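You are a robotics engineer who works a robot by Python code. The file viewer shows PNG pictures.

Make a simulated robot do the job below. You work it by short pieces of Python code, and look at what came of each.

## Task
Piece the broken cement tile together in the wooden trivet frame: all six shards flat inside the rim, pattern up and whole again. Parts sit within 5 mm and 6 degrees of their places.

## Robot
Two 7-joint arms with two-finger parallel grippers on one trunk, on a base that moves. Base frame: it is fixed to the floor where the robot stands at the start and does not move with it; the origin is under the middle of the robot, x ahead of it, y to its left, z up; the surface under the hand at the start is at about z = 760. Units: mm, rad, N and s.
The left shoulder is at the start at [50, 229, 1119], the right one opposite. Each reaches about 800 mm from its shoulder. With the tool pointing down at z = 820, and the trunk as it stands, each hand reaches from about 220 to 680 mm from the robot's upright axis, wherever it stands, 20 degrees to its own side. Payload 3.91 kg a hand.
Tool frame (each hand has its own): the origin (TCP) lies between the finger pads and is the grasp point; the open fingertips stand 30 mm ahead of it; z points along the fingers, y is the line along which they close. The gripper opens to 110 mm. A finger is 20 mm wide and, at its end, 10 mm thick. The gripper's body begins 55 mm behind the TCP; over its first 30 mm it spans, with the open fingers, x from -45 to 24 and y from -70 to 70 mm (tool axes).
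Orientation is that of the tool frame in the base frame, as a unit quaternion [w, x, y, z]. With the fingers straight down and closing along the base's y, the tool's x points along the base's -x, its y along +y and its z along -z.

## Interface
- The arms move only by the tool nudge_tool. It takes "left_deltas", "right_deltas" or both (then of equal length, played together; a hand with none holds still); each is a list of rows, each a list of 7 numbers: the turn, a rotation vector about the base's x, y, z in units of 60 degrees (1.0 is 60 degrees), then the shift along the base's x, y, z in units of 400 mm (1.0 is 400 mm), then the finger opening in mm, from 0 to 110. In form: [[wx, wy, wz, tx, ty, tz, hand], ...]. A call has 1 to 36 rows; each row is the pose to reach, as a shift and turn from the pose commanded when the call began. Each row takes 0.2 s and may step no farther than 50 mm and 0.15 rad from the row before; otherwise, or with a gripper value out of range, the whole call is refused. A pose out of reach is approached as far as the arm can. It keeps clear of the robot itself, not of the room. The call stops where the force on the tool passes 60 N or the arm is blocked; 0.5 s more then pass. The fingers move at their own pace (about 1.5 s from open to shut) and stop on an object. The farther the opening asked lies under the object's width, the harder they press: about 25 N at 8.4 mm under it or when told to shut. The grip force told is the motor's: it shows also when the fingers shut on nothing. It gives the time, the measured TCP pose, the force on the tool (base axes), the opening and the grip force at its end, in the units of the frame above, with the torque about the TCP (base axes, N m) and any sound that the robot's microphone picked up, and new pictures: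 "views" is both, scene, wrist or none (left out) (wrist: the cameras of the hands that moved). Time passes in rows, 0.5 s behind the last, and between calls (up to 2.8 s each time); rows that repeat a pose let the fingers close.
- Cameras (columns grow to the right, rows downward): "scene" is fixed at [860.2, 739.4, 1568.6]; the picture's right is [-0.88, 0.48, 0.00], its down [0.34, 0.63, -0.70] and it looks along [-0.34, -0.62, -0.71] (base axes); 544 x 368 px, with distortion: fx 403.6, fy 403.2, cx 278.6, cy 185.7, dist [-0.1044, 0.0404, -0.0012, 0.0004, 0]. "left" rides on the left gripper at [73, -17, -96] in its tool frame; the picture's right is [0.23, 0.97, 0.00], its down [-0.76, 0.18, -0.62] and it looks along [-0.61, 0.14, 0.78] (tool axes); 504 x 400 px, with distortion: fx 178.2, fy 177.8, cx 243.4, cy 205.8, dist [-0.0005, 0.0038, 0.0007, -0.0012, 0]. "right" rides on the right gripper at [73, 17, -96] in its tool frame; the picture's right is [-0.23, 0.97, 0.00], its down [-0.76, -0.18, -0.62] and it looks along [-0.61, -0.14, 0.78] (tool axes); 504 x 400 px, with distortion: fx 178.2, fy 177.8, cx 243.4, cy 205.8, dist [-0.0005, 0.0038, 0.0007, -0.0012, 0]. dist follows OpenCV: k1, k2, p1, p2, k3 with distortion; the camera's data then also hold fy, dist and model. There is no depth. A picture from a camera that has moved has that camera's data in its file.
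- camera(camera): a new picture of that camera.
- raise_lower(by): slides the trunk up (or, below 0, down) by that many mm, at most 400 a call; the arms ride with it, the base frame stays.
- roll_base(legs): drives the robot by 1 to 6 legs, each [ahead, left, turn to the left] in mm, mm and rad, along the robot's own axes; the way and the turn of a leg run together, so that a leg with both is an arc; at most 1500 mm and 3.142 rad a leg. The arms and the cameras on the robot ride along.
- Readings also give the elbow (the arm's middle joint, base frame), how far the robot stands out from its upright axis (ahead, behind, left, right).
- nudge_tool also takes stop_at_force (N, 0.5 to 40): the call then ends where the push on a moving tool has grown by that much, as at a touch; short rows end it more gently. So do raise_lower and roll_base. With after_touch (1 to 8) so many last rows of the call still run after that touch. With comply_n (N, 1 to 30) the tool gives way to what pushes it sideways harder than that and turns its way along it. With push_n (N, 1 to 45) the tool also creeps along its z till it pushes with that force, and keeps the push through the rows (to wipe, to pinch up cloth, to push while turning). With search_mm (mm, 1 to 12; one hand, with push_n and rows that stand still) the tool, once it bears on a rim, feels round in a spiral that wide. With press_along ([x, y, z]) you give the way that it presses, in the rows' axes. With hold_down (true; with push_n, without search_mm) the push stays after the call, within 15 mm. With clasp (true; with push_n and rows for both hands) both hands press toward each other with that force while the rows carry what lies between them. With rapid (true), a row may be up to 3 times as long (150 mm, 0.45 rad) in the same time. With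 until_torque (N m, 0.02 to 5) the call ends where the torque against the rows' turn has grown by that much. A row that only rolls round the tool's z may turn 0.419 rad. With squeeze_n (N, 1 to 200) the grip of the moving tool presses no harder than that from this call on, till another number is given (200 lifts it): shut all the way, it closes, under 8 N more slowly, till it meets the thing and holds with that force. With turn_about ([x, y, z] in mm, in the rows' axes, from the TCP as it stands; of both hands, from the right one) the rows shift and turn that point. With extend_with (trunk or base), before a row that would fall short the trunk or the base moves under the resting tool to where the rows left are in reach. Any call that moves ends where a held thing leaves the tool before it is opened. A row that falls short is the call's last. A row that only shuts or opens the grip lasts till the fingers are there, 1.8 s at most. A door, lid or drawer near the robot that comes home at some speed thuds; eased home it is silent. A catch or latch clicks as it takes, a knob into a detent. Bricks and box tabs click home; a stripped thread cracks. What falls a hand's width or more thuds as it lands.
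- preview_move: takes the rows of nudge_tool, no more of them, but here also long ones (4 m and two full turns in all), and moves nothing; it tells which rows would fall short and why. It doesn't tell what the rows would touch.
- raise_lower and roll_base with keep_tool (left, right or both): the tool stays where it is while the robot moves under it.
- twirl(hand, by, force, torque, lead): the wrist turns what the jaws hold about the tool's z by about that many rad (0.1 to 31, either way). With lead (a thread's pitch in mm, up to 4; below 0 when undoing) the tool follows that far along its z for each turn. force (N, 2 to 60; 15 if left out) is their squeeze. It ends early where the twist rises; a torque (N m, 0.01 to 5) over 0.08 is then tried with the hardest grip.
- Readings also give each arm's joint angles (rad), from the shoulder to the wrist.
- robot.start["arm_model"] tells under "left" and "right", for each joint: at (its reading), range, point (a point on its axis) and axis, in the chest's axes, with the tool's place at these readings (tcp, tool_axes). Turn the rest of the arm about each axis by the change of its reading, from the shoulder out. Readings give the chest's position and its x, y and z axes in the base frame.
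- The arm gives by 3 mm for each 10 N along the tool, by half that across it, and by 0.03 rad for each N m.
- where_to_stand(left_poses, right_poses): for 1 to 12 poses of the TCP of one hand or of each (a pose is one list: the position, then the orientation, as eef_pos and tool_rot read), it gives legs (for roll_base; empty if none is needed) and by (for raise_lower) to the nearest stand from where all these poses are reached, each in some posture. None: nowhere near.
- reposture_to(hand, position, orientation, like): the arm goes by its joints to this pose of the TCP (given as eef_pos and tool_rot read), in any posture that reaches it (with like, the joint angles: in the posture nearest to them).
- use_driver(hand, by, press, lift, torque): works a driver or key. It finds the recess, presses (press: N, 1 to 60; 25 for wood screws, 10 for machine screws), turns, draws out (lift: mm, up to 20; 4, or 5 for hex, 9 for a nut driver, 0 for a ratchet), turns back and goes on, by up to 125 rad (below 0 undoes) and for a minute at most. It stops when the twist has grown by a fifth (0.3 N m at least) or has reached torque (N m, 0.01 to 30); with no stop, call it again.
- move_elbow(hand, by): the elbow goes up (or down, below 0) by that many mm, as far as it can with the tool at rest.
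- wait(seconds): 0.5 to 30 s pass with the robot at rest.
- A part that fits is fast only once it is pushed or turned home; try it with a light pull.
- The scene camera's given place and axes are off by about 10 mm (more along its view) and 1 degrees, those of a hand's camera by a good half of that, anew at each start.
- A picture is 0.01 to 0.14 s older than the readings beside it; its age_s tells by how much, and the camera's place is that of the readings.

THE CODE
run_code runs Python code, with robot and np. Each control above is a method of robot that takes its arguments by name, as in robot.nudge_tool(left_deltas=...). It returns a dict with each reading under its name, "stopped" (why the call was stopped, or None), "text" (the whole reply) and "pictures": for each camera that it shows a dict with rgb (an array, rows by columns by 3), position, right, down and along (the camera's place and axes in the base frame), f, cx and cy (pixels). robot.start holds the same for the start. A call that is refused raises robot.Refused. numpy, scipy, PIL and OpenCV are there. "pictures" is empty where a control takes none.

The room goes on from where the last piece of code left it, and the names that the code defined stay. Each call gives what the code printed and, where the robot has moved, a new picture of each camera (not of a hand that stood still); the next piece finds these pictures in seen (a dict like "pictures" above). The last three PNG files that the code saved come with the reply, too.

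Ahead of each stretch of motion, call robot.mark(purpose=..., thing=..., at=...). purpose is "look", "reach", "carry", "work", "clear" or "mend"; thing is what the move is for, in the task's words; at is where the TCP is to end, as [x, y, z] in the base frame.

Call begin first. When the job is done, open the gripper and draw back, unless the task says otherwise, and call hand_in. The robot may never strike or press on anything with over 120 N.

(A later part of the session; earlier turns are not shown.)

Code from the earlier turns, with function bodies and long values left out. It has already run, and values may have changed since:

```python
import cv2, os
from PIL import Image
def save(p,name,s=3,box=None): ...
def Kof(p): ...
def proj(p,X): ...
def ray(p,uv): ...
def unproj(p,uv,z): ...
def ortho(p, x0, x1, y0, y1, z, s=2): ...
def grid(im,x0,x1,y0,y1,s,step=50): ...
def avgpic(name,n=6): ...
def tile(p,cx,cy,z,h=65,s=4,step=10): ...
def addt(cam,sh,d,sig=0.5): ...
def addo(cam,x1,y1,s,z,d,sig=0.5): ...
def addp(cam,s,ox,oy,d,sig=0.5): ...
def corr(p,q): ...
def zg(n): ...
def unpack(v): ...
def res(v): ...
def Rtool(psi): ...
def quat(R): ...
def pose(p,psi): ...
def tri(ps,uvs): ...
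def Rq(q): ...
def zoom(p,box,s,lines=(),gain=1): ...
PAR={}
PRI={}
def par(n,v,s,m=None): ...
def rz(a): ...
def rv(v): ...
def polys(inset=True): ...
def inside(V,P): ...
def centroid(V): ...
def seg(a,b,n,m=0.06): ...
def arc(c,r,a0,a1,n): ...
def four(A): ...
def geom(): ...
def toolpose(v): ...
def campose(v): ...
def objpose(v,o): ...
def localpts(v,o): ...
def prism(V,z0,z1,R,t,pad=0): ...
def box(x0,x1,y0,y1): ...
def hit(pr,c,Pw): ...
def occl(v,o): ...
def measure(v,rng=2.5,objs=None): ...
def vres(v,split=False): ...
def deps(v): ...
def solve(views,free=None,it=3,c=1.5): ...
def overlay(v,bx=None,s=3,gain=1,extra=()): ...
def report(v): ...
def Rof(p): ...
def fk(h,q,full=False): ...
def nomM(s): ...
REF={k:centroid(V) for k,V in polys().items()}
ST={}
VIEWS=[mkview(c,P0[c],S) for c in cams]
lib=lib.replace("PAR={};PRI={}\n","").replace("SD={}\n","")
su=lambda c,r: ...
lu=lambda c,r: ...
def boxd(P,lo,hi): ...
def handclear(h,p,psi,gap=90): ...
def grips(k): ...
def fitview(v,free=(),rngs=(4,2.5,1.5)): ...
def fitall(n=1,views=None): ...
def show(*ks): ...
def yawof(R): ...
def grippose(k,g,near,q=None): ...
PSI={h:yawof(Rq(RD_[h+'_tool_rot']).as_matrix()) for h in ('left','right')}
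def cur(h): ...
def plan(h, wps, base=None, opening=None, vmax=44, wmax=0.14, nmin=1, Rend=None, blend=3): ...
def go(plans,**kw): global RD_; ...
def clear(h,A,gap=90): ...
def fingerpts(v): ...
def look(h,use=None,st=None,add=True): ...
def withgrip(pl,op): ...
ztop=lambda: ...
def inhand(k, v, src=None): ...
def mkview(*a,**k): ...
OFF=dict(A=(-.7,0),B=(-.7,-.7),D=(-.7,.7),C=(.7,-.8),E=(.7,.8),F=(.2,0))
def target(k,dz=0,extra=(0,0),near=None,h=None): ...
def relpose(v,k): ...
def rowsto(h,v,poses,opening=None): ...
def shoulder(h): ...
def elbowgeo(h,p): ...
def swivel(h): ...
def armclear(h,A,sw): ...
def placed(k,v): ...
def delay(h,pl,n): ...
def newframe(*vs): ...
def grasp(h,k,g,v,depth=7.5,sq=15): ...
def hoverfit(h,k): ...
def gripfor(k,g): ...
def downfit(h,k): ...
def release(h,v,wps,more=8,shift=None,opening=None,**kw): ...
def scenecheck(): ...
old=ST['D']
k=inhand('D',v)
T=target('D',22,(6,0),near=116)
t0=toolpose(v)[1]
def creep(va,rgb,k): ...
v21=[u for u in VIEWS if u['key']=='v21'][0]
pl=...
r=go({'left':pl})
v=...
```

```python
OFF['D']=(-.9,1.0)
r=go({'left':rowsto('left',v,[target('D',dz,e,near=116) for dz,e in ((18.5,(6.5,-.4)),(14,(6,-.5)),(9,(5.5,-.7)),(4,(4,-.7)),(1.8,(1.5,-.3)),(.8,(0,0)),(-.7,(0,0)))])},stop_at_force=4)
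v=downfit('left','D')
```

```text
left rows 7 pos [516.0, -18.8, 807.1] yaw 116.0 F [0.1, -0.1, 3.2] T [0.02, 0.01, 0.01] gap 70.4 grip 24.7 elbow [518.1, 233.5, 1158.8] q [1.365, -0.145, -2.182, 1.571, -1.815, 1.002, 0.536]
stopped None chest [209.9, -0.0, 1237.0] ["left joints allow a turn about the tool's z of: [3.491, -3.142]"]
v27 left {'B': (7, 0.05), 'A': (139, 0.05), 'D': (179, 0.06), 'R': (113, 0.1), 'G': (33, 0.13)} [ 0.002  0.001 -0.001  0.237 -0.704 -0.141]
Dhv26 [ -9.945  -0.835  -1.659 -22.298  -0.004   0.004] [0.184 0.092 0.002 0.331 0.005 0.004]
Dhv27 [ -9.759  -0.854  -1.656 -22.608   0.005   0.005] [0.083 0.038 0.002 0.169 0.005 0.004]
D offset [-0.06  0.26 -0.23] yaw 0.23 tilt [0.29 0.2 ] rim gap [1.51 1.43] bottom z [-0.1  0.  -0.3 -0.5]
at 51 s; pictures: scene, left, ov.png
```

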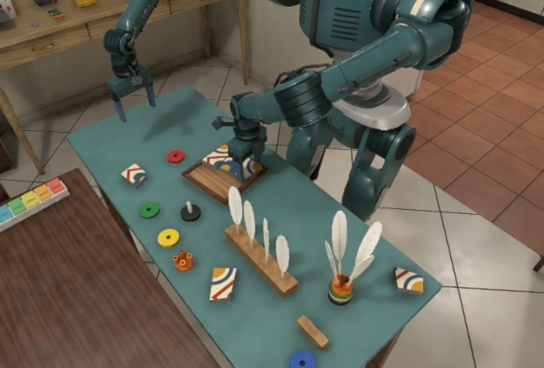

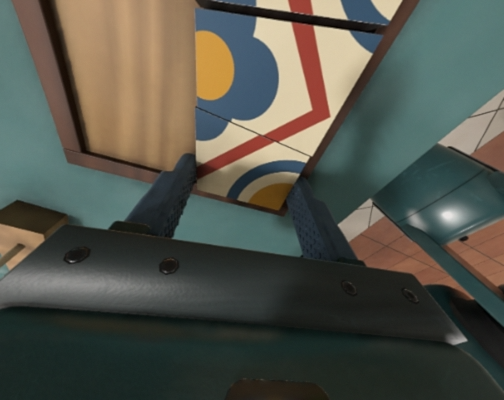

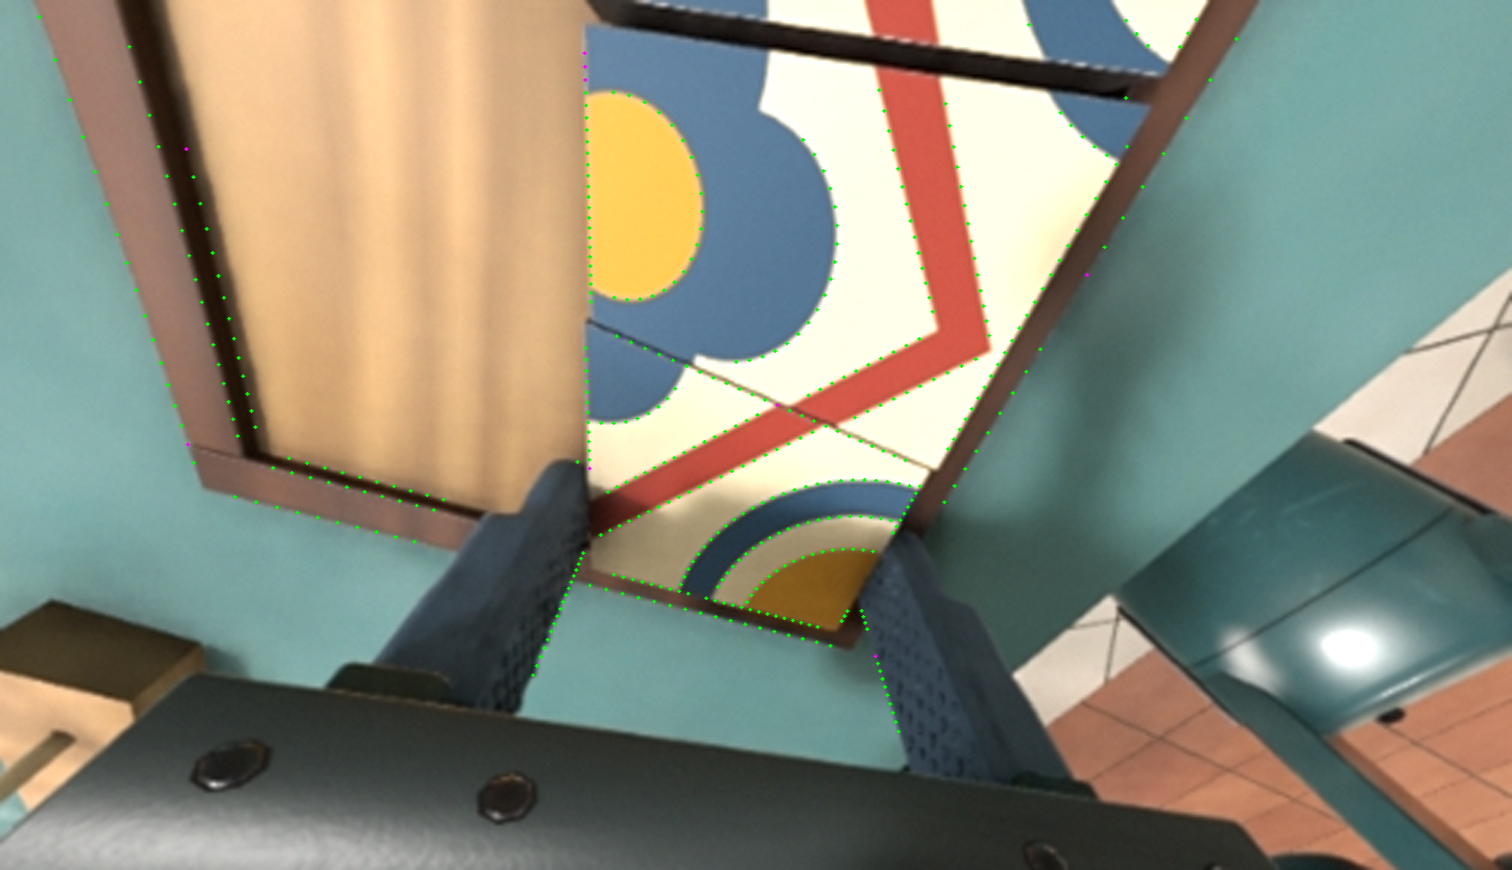

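```python
xy,psi,w=grippose('E','W',57); t0=toolpose(v)[1]
pl=release('left',v,[[t0[0],t0[1],880,PSI['left']],[730,40,910,115],[765,215,905,78],[xy[0]+10,xy[1],880,psi],[*xy,835,psi]],opening=w+20)
cl=[round(handclear('left',a[:3],a[3],75)) for a in pl[1]]; print(pl[1].round(0),cl,[armclear('left',pl[1],s) for s in (-20,0,20)])
pvw=robot.preview_move(left_deltas=pl[0])['text'];print(pvw)
if pvw.startswith('every') and min(cl)>=17:
    robot.mark(purpose="reach",thing="far left corner shard",at=[float(xy[0]),float(xy[1]),796])
    placed('D',v); r=go({'left':pl})
    v=look('left'); fitview(v); fitall(1); show('cut','zt','th','Et0'); print(toolpose(v)[1],grippose('E','W',57),swivel('left'))
    Image.fromarray(overlay(v)).save('ov.png')
```

```text
[[516. -19. 824. 116.]
 [521. -17. 856. 116.]
 [554.  -8. 880. 116.]
 [593.   2. 890. 116.]
 [633.  13. 896. 115.]
 [672.  29. 902. 114.]
 [706.  53. 905. 111.]
 [732.  86. 908. 105.]
 [747. 123. 908.  97.]
 [753. 158. 906.  90.]
 [757. 192. 904.  82.]
 [757. 222. 899.  75.]
 [750. 247. 891.  67.]
 [739. 269. 874.  59.]
 [731. 274. 849.  58.]
 [728. 274. 835.  58.]] [137, 133, 113, 98, 90, 82, 75, 64, 39, 36, 36, 42, 40, 30, 22, 19] [31, 62, 76]
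every row is in reach
left rows 17 pos [727.3, 276.1, 832.6] yaw 57.2 F [-0.1, 0.1, 0.3] T [0.0, 0.01, -0.03] gap 67.1 grip 0.1 elbow [478.2, 376.0, 1163.7] q [1.337, 0.349, -1.923, 0.983, -1.513, 1.089, -1.681]
stopped None chest [210.0, -0.1, 1236.9] ["left joints allow a turn about the tool's z of: [1.222, -4.712]"]
v28 left {'E': (214, 0.06), 'G': (66, 0.07)} [ 0.001 -0.     0.002 -0.782 -1.306  0.795]
cut [ 74.483  18.823  -7.09  -36.896 -18.999  24.751  18.693 -32.645 -18.93   22.843  30.568   0.491   0.386] [0.081 0.052 0.054 0.083 0.077 0.057 0.06  0.351 0.365 0.168 0.141 0.023 0.04 ]
zt [759.632] [0.331]
th [15.867] [0.087]
Et0 [723.741 267.284  -2.088] [0.254 0.262 0.001]
[726.621 274.961 833.225] (array([728.229, 274.282]), np.float64(57.36222217020264), np.float64(46.90596759969181)) 18
at 55 s; pictures: scene, left, ov.png
```

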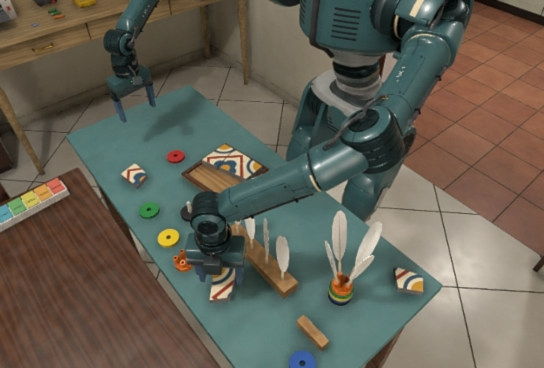

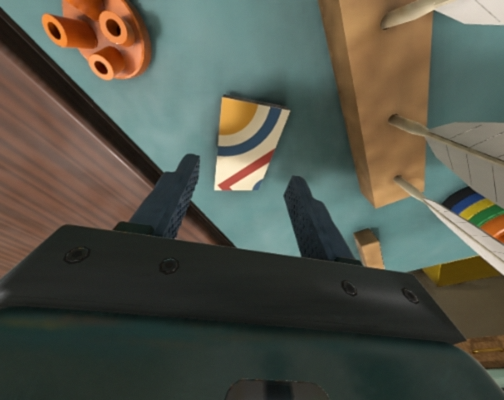

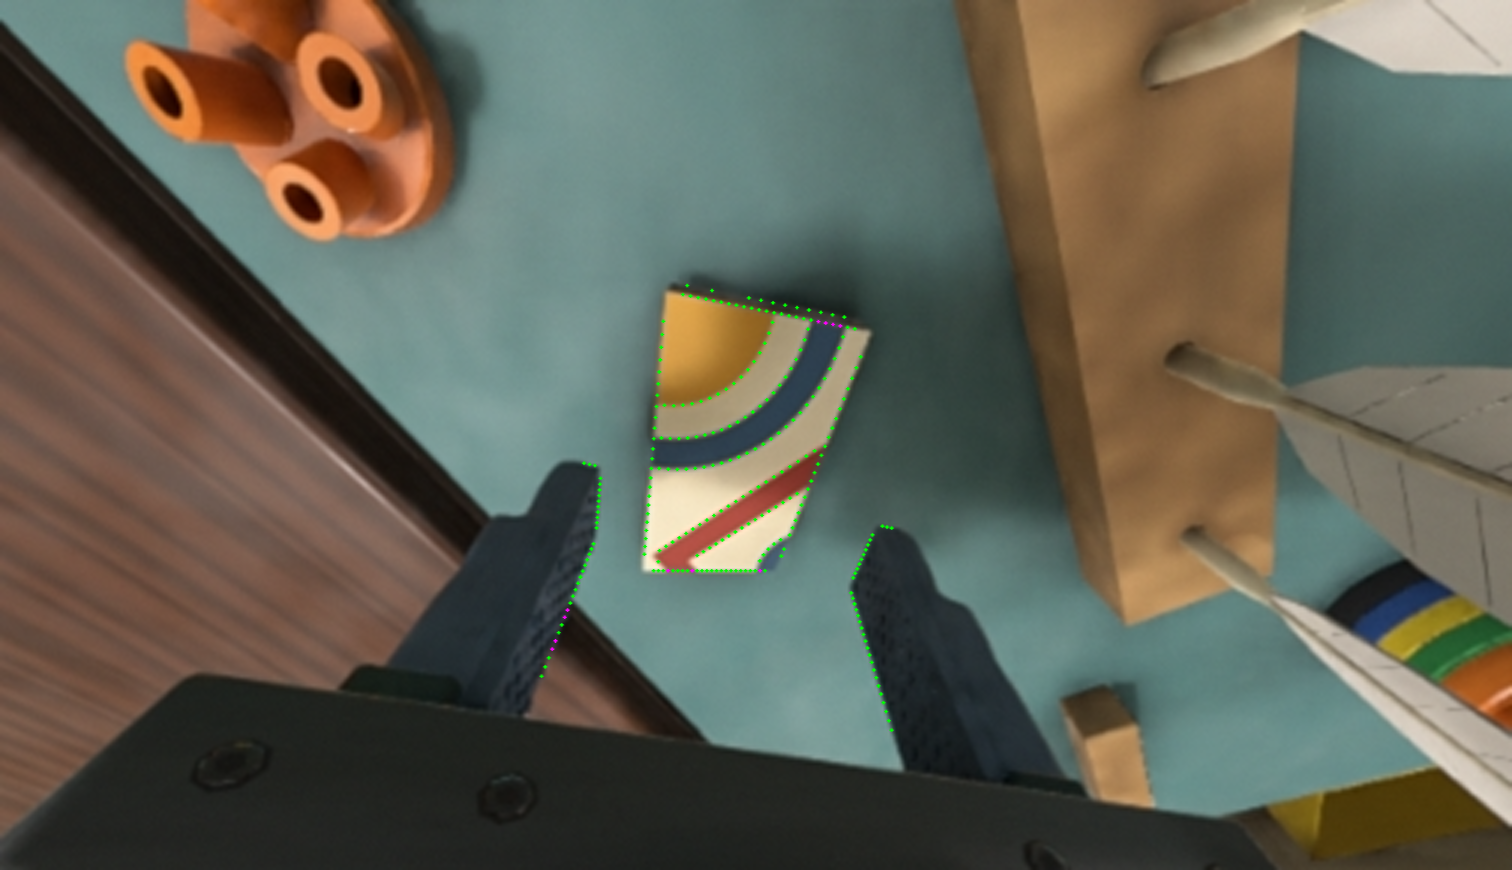

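```python
vs=scenecheck()
v=grasp('left','E','W',v,depth=10.7,sq=200); print(swivel('left'))
T=target('E',22,(-.5,-3),near=197); t0=toolpose(v)[1]
pl=plan('left',[[t0[0]+4,t0[1],870,PSI['left']],[755,205,875,85],[740,90,875,135],[T[0]+25,T[1]+5,865,T[3]-5],T],base=toolpose(v),vmax=28,wmax=.135)
print(pl[1].round(0),[round(handclear('left',a[:3],a[3],50)) for a in pl[1]],[armclear('left',pl[1],s) for s in (-15,0,20)])
print(robot.preview_move(left_deltas=pl[0])['text'])
```

```text
v29 scene {'A': (144, 0.07), 'B': (186, 0.1), 'D': (182, 0.05), 'R': (106, 0.33)} None
Rv29 [572.887 -56.759   0.351] [0.284 0.366 0.005]
A offset [-1.63 -1.68  0.  ] yaw 1.10 tilt [0. 0.] rim gap [-0.4  37.18] bottom z [0. 0. 0. 0.]
B offset [-0.21 -3.18  0.  ] yaw 1.48 tilt [0. 0.] rim gap [ 1.21 -2.62] bottom z [0. 0. 0. 0.]
D offset [-1.28 -1.83  0.  ] yaw 0.85 tilt [0. 0.] rim gap [0.09 3.15] bottom z [0. 0. 0. 0.]
left rows 5 pos [728.6, 274.7, 796.8] yaw 57.3 F [0.1, -1.2, 1.0] T [0.04, 0.0, -0.02] gap 45.8 grip 24.7 elbow [481.9, 358.2, 1138.8] q [1.255, 0.286, -1.918, 0.845, -1.513, 1.044, -1.742]
stopped None chest [210.0, -0.2, 1236.9] ["left joints allow a turn about the tool's z of: [1.222, -4.712]"]
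v30 left {'E': (192, 0.06), 'G': (32, 0.11)} [-0. -0. -0.  0.  0.  0.]
Ehv30 [ -8.597   0.022  -3.089 -21.038   0.001   0.001] [0.069 0.06  0.002 0.164 0.004 0.003]
expected width 46.90596759969181
17
[[729. 275. 808.  57.]
 [730. 275. 829.  57.]
 [733. 270. 856.  59.]
 [740. 253. 870.  66.]
 [746. 233. 873.  74.]
 [749. 215. 874.  81.]
 [750. 197. 874.  89.]
 [750. 179. 875.  96.]
 [749. 162. 875. 104.]
 [747. 144. 875. 111.]
 [743. 128. 875. 119.]
 [737. 112. 874. 126.]
 [728.  97. 874. 134.]
 [717.  83. 873. 141.]
 [704.  70. 872. 149.]
 [689.  58. 871. 157.]
 [673.  46. 870. 164.]
 [655.  35. 868. 172.]
 [637.  24. 866. 179.]
 [618.  13. 861. 187.]
 [598.   3. 849. 194.]
 [587.  -0. 835. 196.]
 [582.  -1. 828. 197.]] [21, 22, 24, 32, 25, 30, 23, 24, 18, 25, 42, 42, 48, 49, 47, 48, 39, 45, 59, 68, 82, 90, 90] [26, 45, 54]
every row is in reach
at 57 s; pictures: scene, left, ov.png
```

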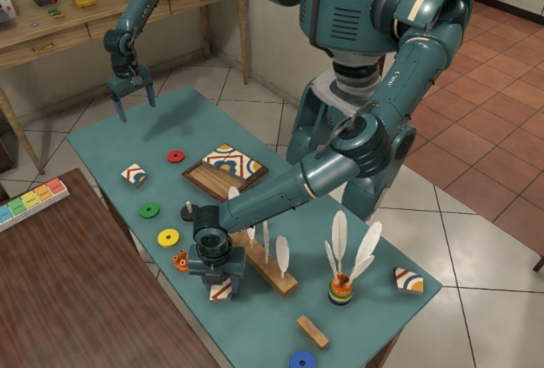

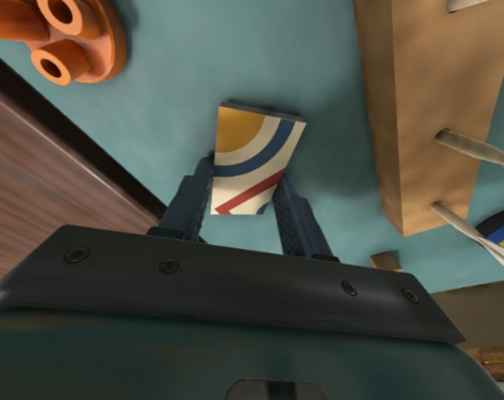

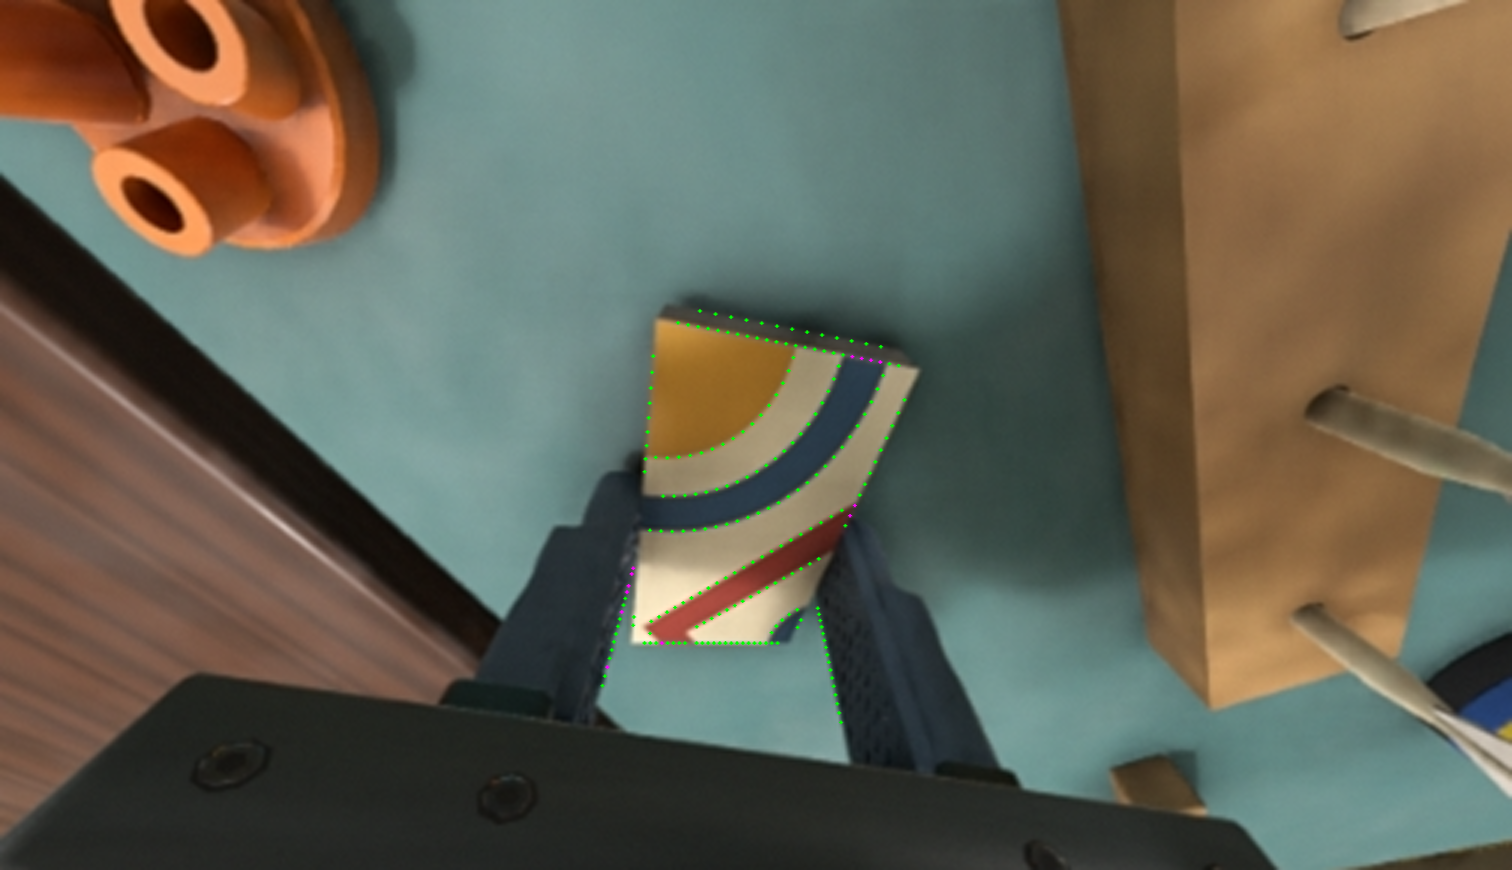

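```python
VIEWS[:]=[u for u in VIEWS if u['key'] not in('v29','v23')]
for k in (ST['R'],ST['A'],ST['B'],ST['D']): PAR[k][:]=PRI[k][0]
OFF['E']=(.8,.9)
T=target('E',22,(0.2,-3),near=197)
pl=plan('left',[[t0[0]+6,t0[1],875,PSI['left']],[768,205,880,85],[750,90,880,135],[T[0]+25,T[1]+5,868,T[3]-5],T],base=toolpose(v),vmax=28,wmax=.135)
cl=[round(handclear('left',a[:3],a[3],50)) for a in pl[1]]; pvw=robot.preview_move(left_deltas=pl[0])['text'];print(cl,pvw)
if pvw.startswith('every') and min(cl)>=19:
    robot.mark(purpose="carry",thing="far left corner shard",at=[float(x) for x in target('E',near=197)[:3]])
    r=go({'left':pl})
    if not r['stopped']: v=hoverfit('left','E'); print(swivel('left'))
```

```text
[21, 22, 26, 36, 33, 40, 34, 36, 30, 34, 50, 51, 55, 56, 52, 52, 41, 46, 61, 69, 84, 91, 90] every row is in reach
left rows 23 pos [583.0, -6.1, 825.5] yaw -161.9 F [0.2, -1.3, -1.3] T [-0.05, 0.01, 0.01] gap 45.8 grip 25.0 elbow [520.0, 242.1, 1177.2] q [1.405, -0.112, -2.129, 1.414, -1.667, 1.016, 1.717]
stopped None chest [210.0, -0.1, 1236.9] ["left joints allow a turn about the tool's z of: [4.712, -1.222]"]
v31 left {'B': (89, 0.33), 'A': (24, 0.13), 'D': (82, 0.23), 'E': (193, 0.08), 'R': (104, 0.36), 'G': (28, 0.37)} [-0.002  0.01  -0.006  1.578  1.284 -0.231]
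v31 left {'B': (90, 0.08), 'A': (24, 0.05), 'D': (81, 0.04), 'E': (188, 0.07), 'R': (95, 0.24), 'G': (22, 0.19)} [-0.     0.002  0.003  1.454  0.929 -0.829]
v31 left {'B': (89, 0.09), 'A': (24, 0.04), 'D': (80, 0.04), 'E': (190, 0.07), 'R': (93, 0.22), 'G': (24, 0.19)} [ 0.     0.001 -0.    -0.013  0.196 -0.81 ]
Ehv30 [ -8.556   0.019  -3.089 -21.117   0.001   0.001] [0.166 0.107 0.002 0.313 0.005 0.003]
Ehv31 [ -8.581  -0.03   -3.092 -21.068   0.     -0.003] [0.164 0.107 0.002 0.305 0.005 0.003]
cut [ 74.492  18.819  -7.056 -36.895 -18.998  24.75   18.698 -32.65  -18.926  22.842  30.613   0.499   0.393] [0.081 0.051 0.051 0.083 0.077 0.057 0.06  0.351 0.367 0.097 0.121 0.023 0.038]
fr [75.876 87.148  9.311 15.157] [0.07  0.08  0.098 0.099]
th [15.823] [0.089]
zt [759.601] [0.329]
Rv29 [571.212 -58.665   0.358] [0.655 0.659 0.002]
A offset [ 0.74 -0.02  0.  ] yaw 0.29 tilt [0. 0.] rim gap [ 2.37 39.36] bottom z [0. 0. 0. 0.]
B offset [ 1.93 -2.07  0.  ] yaw 0.65 tilt [0. 0.] rim gap [ 3.55 -0.82] bottom z [0. 0. 0. 0.]
D offset [ 1.71 -0.46  0.  ] yaw 0.22 tilt [0. 0.] rim gap [3.38 2.12] bottom z [0. 0. 0. 0.]
E offset [ 1.34 -4.3  19.48] yaw 0.34 tilt [0.33 0.08] rim gap [0.36 5.87] bottom z [19.2 19.7 19.7 19.3]
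19
at 62 s; pictures: scene, left, ov.png
```

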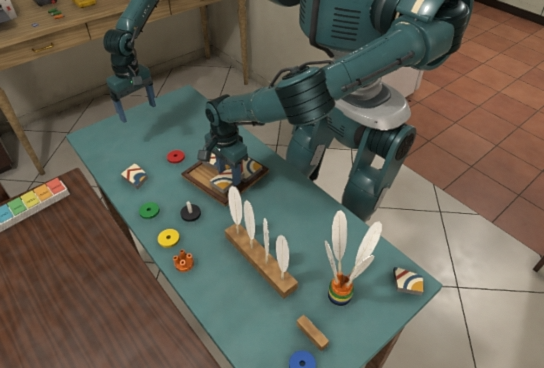

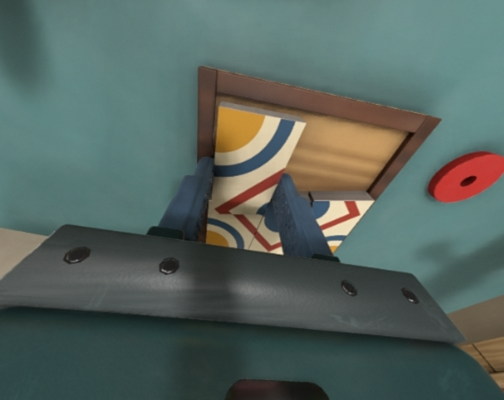

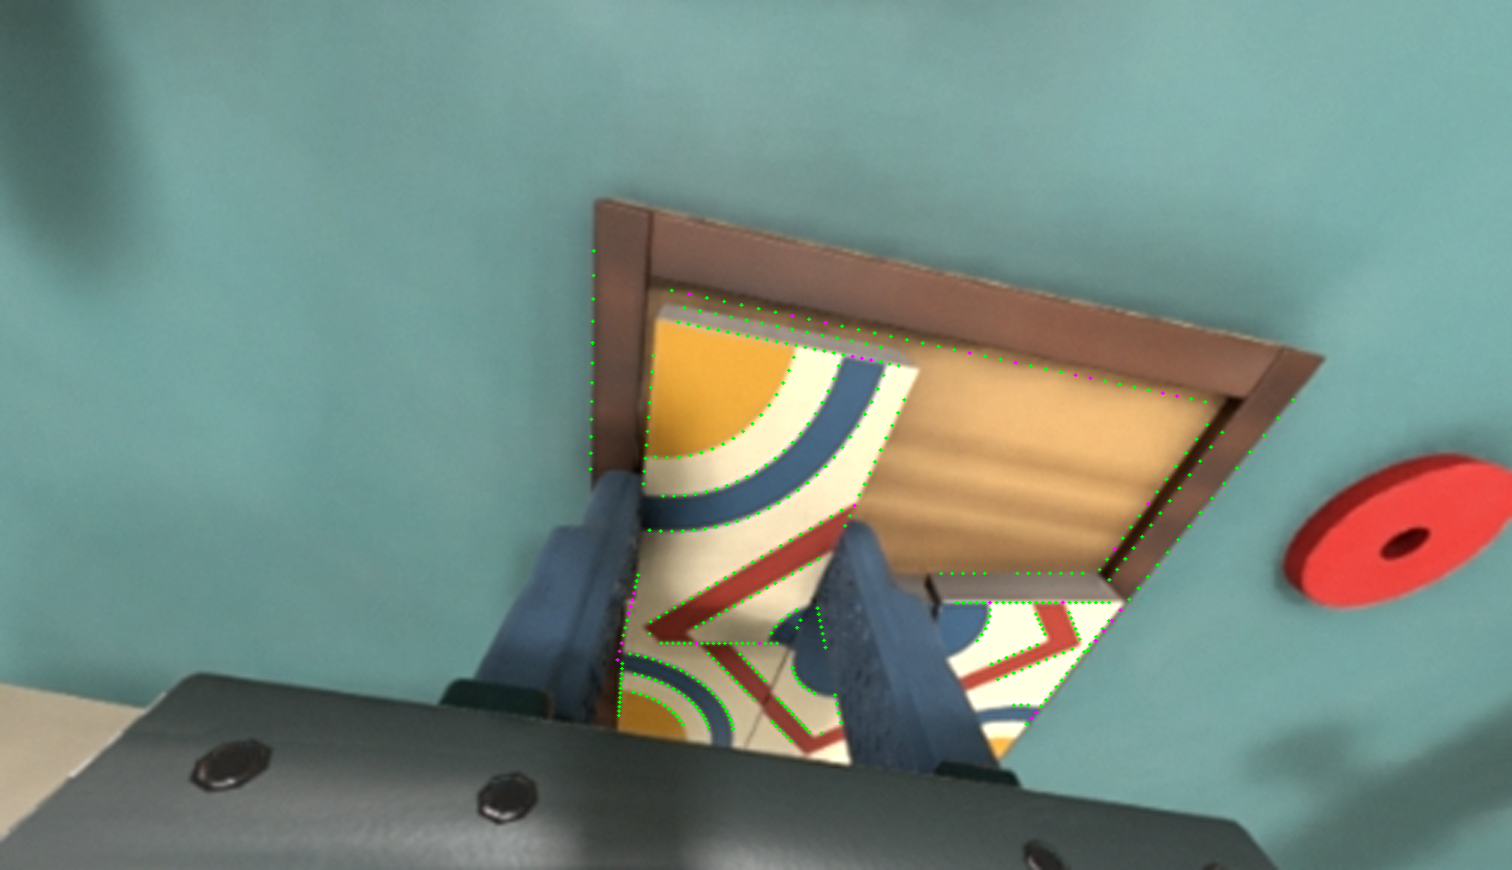

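```python
lib2=lib[lib.index("def measure"):lib.index("def vres")].replace("&(s_<2)); w[lab==3]=.3","&(s_<2)&~((lab<2)&(s_<.8))); w[lab==3]=.3; w[lab==2]=.5").replace("pk*np.sqrt(mg)","pk*mg**.8")
exec(lib2)
for o,k in dict(R='Rv23',A='Afv23',B='Bfv23',D='Dfv27').items(): ST[o]=k; v['st'][o]=k
PAR[v['key']][:]=0
fitview(v,[ST['E']],rngs=(5,4,2.5,1.5)); fitall(2); report(v); show('fr','Rv23')
for o in 'ABDE': relpose(v,o)
Image.fromarray(overlay(v,(170,50,450,260),5,gain=1.3)).save('ov.png')
```

```text
v31 left {'B': (89, 0.19), 'A': (24, 0.04), 'D': (79, 0.06), 'E': (189, 0.07), 'R': (144, 0.22), 'G': (21, 0.18)} [-0.    -0.002  0.002 -1.024  0.313 -1.103]
v31 left {'B': (89, 0.09), 'A': (24, 0.04), 'D': (80, 0.04), 'E': (190, 0.07), 'R': (146, 0.2), 'G': (23, 0.17)} [ 0.    -0.001  0.001 -0.676  0.161 -1.064]
fr [75.76  87.034  9.176 14.925] [0.069 0.078 0.098 0.096]
Rv23 [573.288 -57.893   0.364] [0.44  0.439 0.001]
A offset [-1.4   0.64 -0.  ] yaw 0.01 tilt [0. 0.] rim gap [ 0.4  40.12] bottom z [-0. -0. -0. -0.]
B offset [-0.63 -1.31 -0.  ] yaw -0.04 tilt [0. 0.] rim gap [1.16 0.47] bottom z [-0. -0. -0. -0.]
D offset [-0.46 -0.04 -0.  ] yaw -0.06 tilt [0. 0.] rim gap [1.32 1.8 ] bottom z [-0. -0. -0. -0.]
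E offset [-1.1  -4.16 19.22] yaw 0.11 tilt [0.28 0.13] rim gap [2.93 5.93] bottom z [19.  19.4 19.4 19.1]
at 62 s; pictures: ov.png
```

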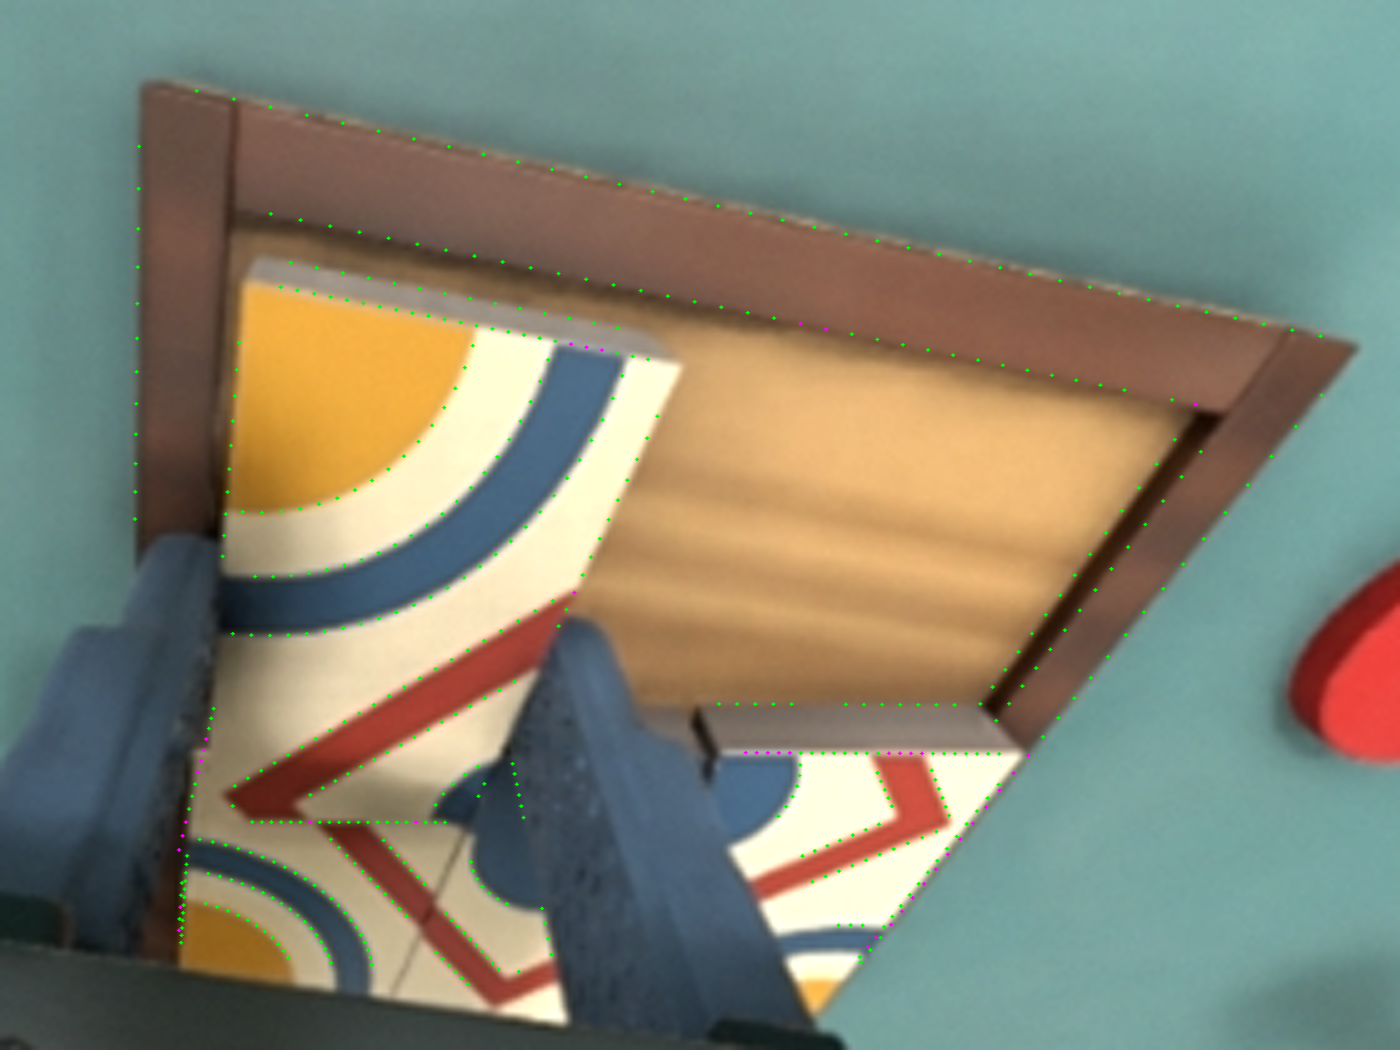

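```python
def tg(k,dz,xy,near): return target(k,dz,np.array(xy)-OFF[k],near=near)
r=go({'left':rowsto('left',v,[tg('E',dz,e,197) for dz,e in ((17.5,(.5,-2.5)),(13,(.3,-2)),(8,(.1,-1.8)))])},stop_at_force=4)
v=downfit('left','E'); c=relpose(v,'E')
if not r['stopped'] and abs(c[0])<1.5 and c[2]<11:
    r=go({'left':rowsto('left',v,[tg('E',dz,e,197) for dz,e in ((7,(.1,-1.5)),(4,(.1,-1)),(2,(.5,.3)),(1.2,(.8,.9)),(0,(.8,.9)))])},stop_at_force=4)
    v=downfit('left','E')
```

```text
left rows 3 pos [582.6, -1.6, 815.9] yaw -162.1 F [-0.3, -0.9, -0.6] T [0.02, 0.01, -0.01] gap 45.8 grip 24.9 elbow [517.4, 244.6, 1171.2] q [1.384, -0.112, -2.14, 1.389, -1.676, 1.002, 1.703]
stopped None chest [210.0, -0.2, 1236.9] ["left joints allow a turn about the tool's z of: [4.712, -1.222]"]
v32 left {'B': (82, 0.1), 'A': (12, 0.04), 'D': (74, 0.07), 'E': (192, 0.06), 'R': (102, 0.19), 'G': (26, 0.18)} [ 0.001 -0.001  0.    -0.193 -0.335 -1.256]
Ehv31 [ -8.701  -0.167  -3.092 -20.981   0.001  -0.003] [0.161 0.106 0.002 0.303 0.005 0.003]
Ehv32 [ -8.714  -0.127  -3.09  -21.021  -0.001  -0.   ] [0.062 0.056 0.002 0.145 0.005 0.003]
E offset [ 1.04 -2.47  8.91] yaw 0.12 tilt [ 0.05 -0.01] rim gap [0.72 4.19] bottom z [8.9 9.  8.9 8.9]
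E offset [ 1.04 -2.47  8.91] yaw 0.12 tilt [ 0.05 -0.01] rim gap [0.72 4.19] bottom z [8.9 9.  8.9 8.9]
left rows 5 pos [581.2, 2.5, 805.8] yaw -162.1 F [0.3, 0.1, -1.8] T [-0.02, -0.05, -0.02] gap 45.8 grip 25.2 elbow [516.2, 245.2, 1162.9] q [1.367, -0.108, -2.154, 1.382, -1.689, 0.988, 1.705]
stopped None chest [210.0, -0.2, 1236.9] ["left joints allow a turn about the tool's z of: [4.712, -1.92]"]
v33 left {'B': (93, 0.11), 'D': (65, 0.05), 'E': (181, 0.07), 'R': (82, 0.29), 'G': (20, 0.16), 'A': (5, 0.07)} [ 0.002  0.002 -0.005  1.634 -0.054 -0.164]
Ehv32 [ -8.714  -0.127  -3.09  -21.021  -0.001  -0.   ] [0.062 0.056 0.002 0.145 0.005 0.003]
Ehv33 [ -8.749  -0.106  -3.089 -20.996  -0.001   0.003] [0.073 0.056 0.002 0.161 0.005 0.003]
E offset [1.56 1.3  0.53] yaw -0.07 tilt [ 0.08 -0.09] rim gap [0.24 0.42] bottom z [0.5 0.6 0.5 0.4]
at 65 s; pictures: scene, left, ov.png
```

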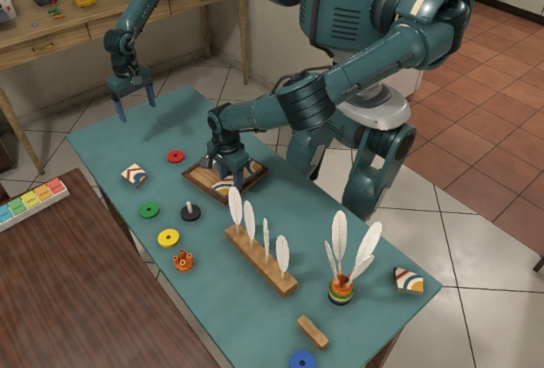

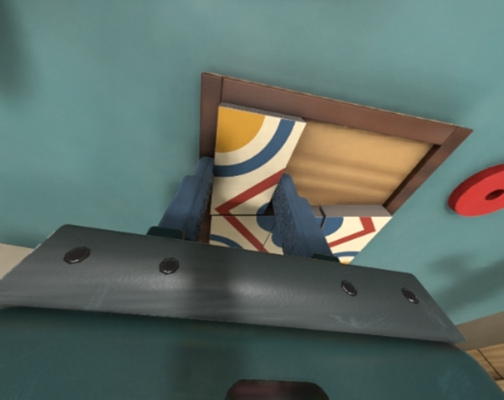

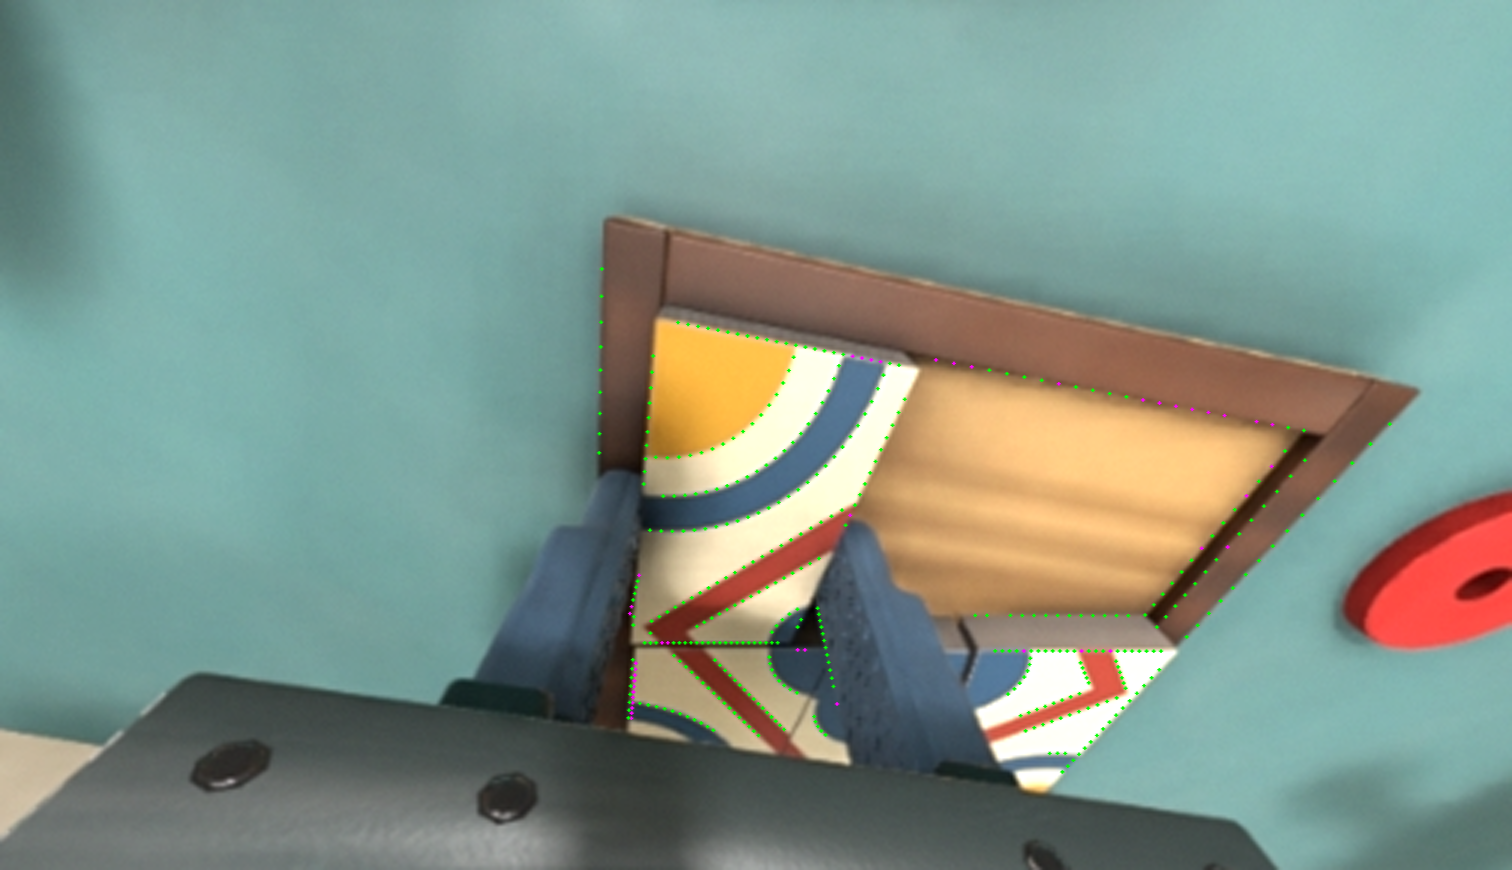

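```python
xy,psi,w=grippose('C','W',313); t0=toolpose(v)[1]
pl=release('left',v,[[t0[0],t0[1],885,PSI['left']],[440,180,920,235],[365,370,920,298],[xy[0]-3,xy[1]-4,890,psi],[*xy,835,psi]],opening=w+20,vmax=40)
cl=[round(handclear('left',a[:3],a[3],75)) for a in pl[1]]; print(pl[1].round(0),cl,[armclear('left',pl[1],s) for s in (-20,0,20)])
print('chair',unproj(campose(VIEWS[1]),[(408,195),(398,211)],0))
pvw=robot.preview_move(left_deltas=pl[0])['text'];print(pvw)
if pvw.startswith('every') and min(cl)>=25 and armclear('left',pl[1],0)>25:
    robot.mark(purpose="reach",thing="far right corner shard",at=[float(xy[0]),float(xy[1]),796])
    placed('E',v); r=go({'left':pl})
    v=look('left'); fitview(v); fitall(1); show('cut','zt','th','Ct0'); print(toolpose(v)[1],grippose('C','W',313),swivel('left'))
    Image.fromarray(overlay(v)).save('ov.png')
```

```text
[[582.   2. 822. 198.]
 [580.   4. 854. 198.]
 [563.  26. 881. 203.]
 [539.  55. 894. 209.]
 [515.  86. 902. 215.]
 [491. 117. 907. 222.]
 [468. 149. 912. 230.]
 [449. 180. 915. 238.]
 [433. 208. 918. 246.]
 [420. 235. 919. 254.]
 [408. 261. 920. 262.]
 [399. 285. 920. 270.]
 [389. 310. 919. 278.]
 [380. 336. 918. 286.]
 [371. 365. 916. 294.]
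 [362. 398. 910. 302.]
 [355. 436. 899. 308.]
 [352. 465. 874. 312.]
 [353. 470. 848. 313.]
 [354. 471. 835. 313.]] [87, 83, 60, 46, 55, 77, 97, 73, 59, 53, 57, 50, 39, 27, 19, 12, 38, 50, 51, 52] [40, 75, 75]
chair [[ 848.328 1684.951    0.   ]
 [1008.013 1733.782    0.   ]]
every row is in reach
at 65 s; pictures: scene
```

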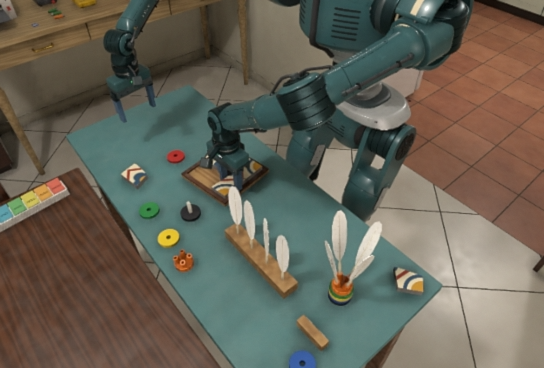

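```python
pl=release('left',v,[[t0[0],t0[1],875,PSI['left']],[430,180,880,238],[338,365,875,300],[xy[0]-8,xy[1]-8,865,psi],[*xy,835,psi]],opening=w+20,vmax=40)
cl=[round(handclear('left',a[:3],a[3],75)) for a in pl[1]]; print(cl,[armclear('left',pl[1],s) for s in (-20,0,20)])
pvw=robot.preview_move(left_deltas=pl[0])['text'];print(pvw)
if pvw.startswith('every') and min(cl)>=25 and armclear('left',pl[1],0)>25:
    robot.mark(purpose="reach",thing="far right corner shard",at=[float(xy[0]),float(xy[1]),796])
    placed('E',v); r=go({'left':pl})
    v=look('left'); fitview(v); fitall(1); show('cut','zt','th','Ct0'); print(toolpose(v)[1],grippose('C','W',313),swivel('left'))
    Image.fromarray(overlay(v)).save('ov.png')
```

```text
[87, 81, 51, 39, 46, 70, 90, 78, 64, 60, 65, 67, 58, 50, 42, 36, 36, 46, 52, 52] [34, 75, 75]
every row is in reach
left rows 21 pos [351.5, 470.9, 837.1] yaw -47.0 F [0.8, 0.0, 0.2] T [0.02, 0.01, 0.0] gap 67.7 grip 0.1 elbow [142.8, 536.8, 1231.3] q [1.124, 1.656, -1.96, 2.073, -2.019, 0.846, 2.704]
stopped None chest [210.0, -0.1, 1236.8] ["left joints allow a turn about the tool's z of: [5.585, -0.175]"]
v34 left {'C': (168, 0.04), 'G': (60, 0.1)} [-0.     0.     0.001  0.024 -0.031 -0.218]
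cut [ 74.302  18.76   -7.001 -36.831 -18.919  24.678  18.654 -32.638 -18.824  22.772  30.56    0.487   0.37 ] [0.076 0.048 0.049 0.082 0.076 0.056 0.06  0.35  0.345 0.077 0.108 0.022 0.037]
zt [759.681] [0.305]
th [15.915] [0.081]
Ct0 [358.671 463.229   2.424] [0.323 0.292 0.002]
[351.83  471.324 836.868] (array([353.714, 470.621]), np.float64(312.8797408390558), np.float64(47.542498138242394)) 32
at 70 s; pictures: scene, left, ov.png
```

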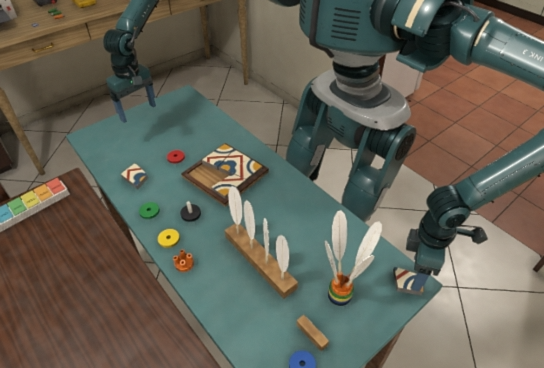

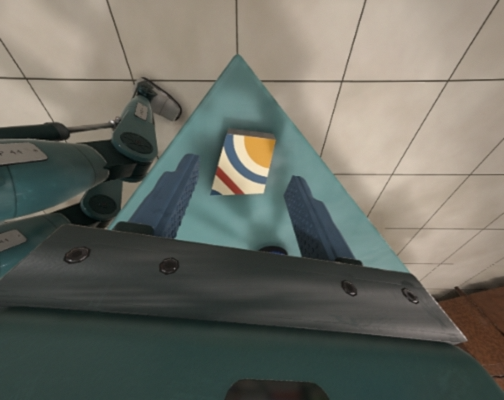

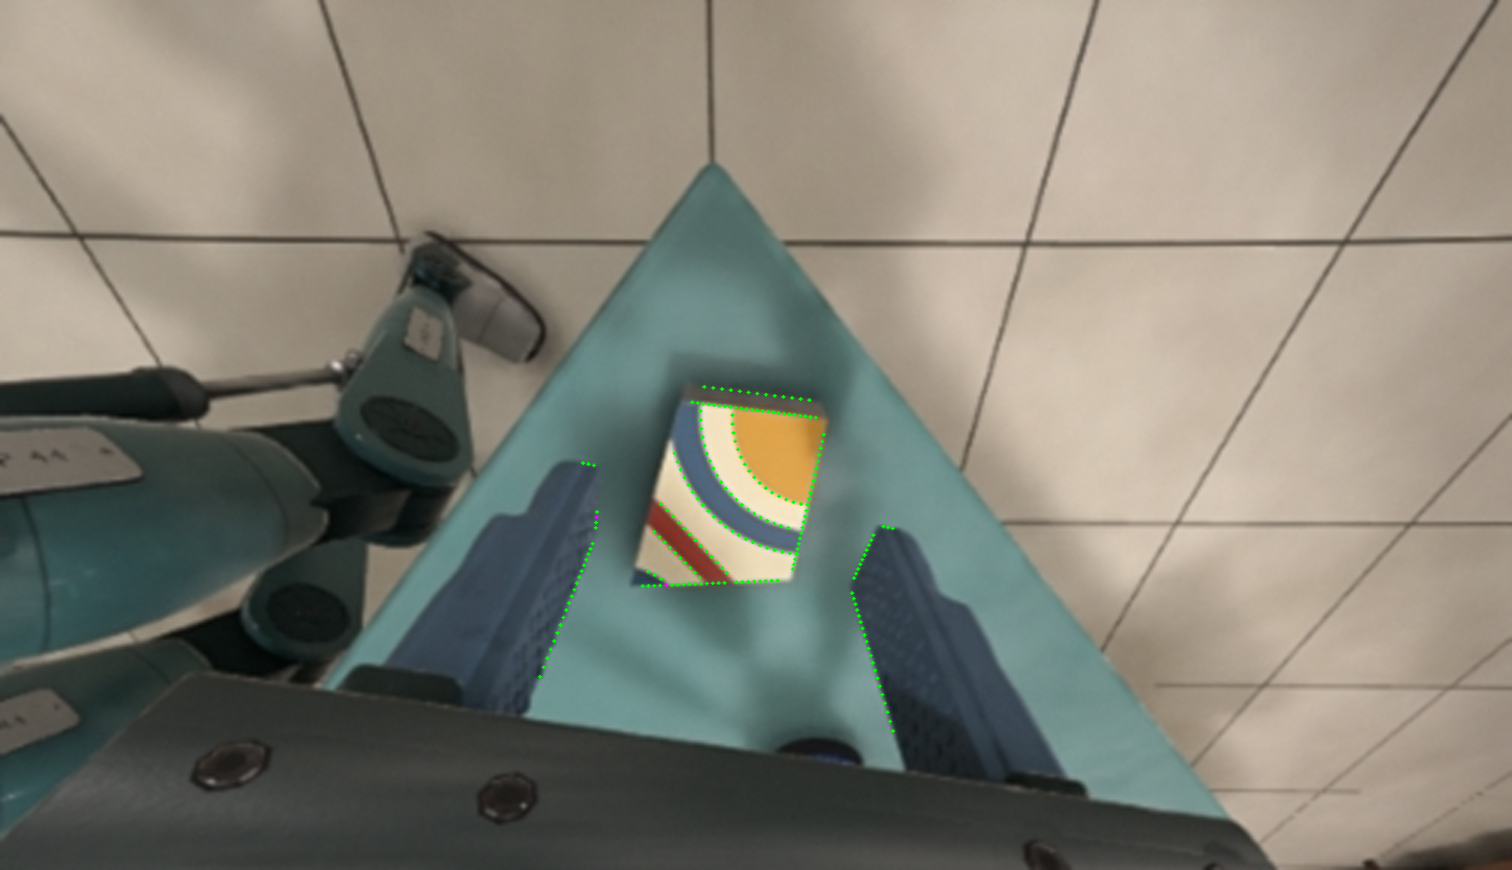

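```python
v=grasp('left','C','W',v,depth=9.6,sq=200)
OFF['C']=(.8,-1.)
T=tg('C',22,(.3,3),195); t0=toolpose(v)[1]
pl=plan('left',[[t0[0],t0[1],835,PSI['left']],[350,370,838,300],[430,180,845,240],[T[0]-25,T[1]+25,850,T[3]+3],T],base=toolpose(v),vmax=28,wmax=.135)
cl=[round(handclear('left',a[:3],a[3],50)) for a in pl[1]]; print(pl[1].round(0),cl,[armclear('left',pl[1],s) for s in (-15,0,20)])
print(robot.preview_move(left_deltas=pl[0])['text'])
```

```text
left rows 5 pos [355.0, 471.8, 794.5] yaw -47.0 F [0.3, -0.4, -0.9] T [-0.04, 0.01, 0.02] gap 46.8 grip 24.9 elbow [175.7, 541.8, 1215.0] q [1.054, 1.539, -2.005, 1.967, -2.091, 0.735, 2.794]
stopped None chest [210.0, -0.1, 1236.8] ["left joints allow a turn about the tool's z of: [5.76, -0.175]"]
v35 left {'C': (156, 0.06), 'G': (35, 0.14)} [0. 0. 0. 0. 0. 0.]
Chv35 [  8.594  -1.478  -3.04  -19.725   0.004  -0.005] [0.154 0.062 0.002 0.242 0.005 0.004]
expected width 47.542498138242394
[[354. 471. 806. 313.]
 [354. 465. 826. 312.]
 [353. 439. 835. 309.]
 [352. 411. 837. 305.]
 [355. 383. 838. 300.]
 [361. 356. 839. 293.]
 [369. 329. 840. 286.]
 [379. 303. 840. 279.]
 [389. 278. 841. 271.]
 [400. 253. 842. 263.]
 [412. 228. 843. 256.]
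 [425. 203. 844. 250.]
 [440. 179. 845. 244.]
 [454. 156. 845. 238.]
 [470. 132. 846. 233.]
 [486. 109. 846. 228.]
 [502.  86. 847. 224.]
 [519.  64. 847. 220.]
 [536.  42. 848. 216.]
 [553.  20. 848. 212.]
 [570.  -3. 848. 208.]
 [587. -25. 847. 204.]
 [604. -46. 845. 201.]
 [622. -67. 840. 197.]
 [633. -79. 832. 196.]
 [638. -85. 827. 195.]] [52, 47, 32, 24, 23, 31, 38, 50, 60, 61, 59, 62, 77, 90, 80, 68, 48, 43, 42, 50, 73, 102, 130, 147, 158, 164] [36, 66, 66]
every row is in reach
at 72 s; pictures: scene, left, ov.png
```

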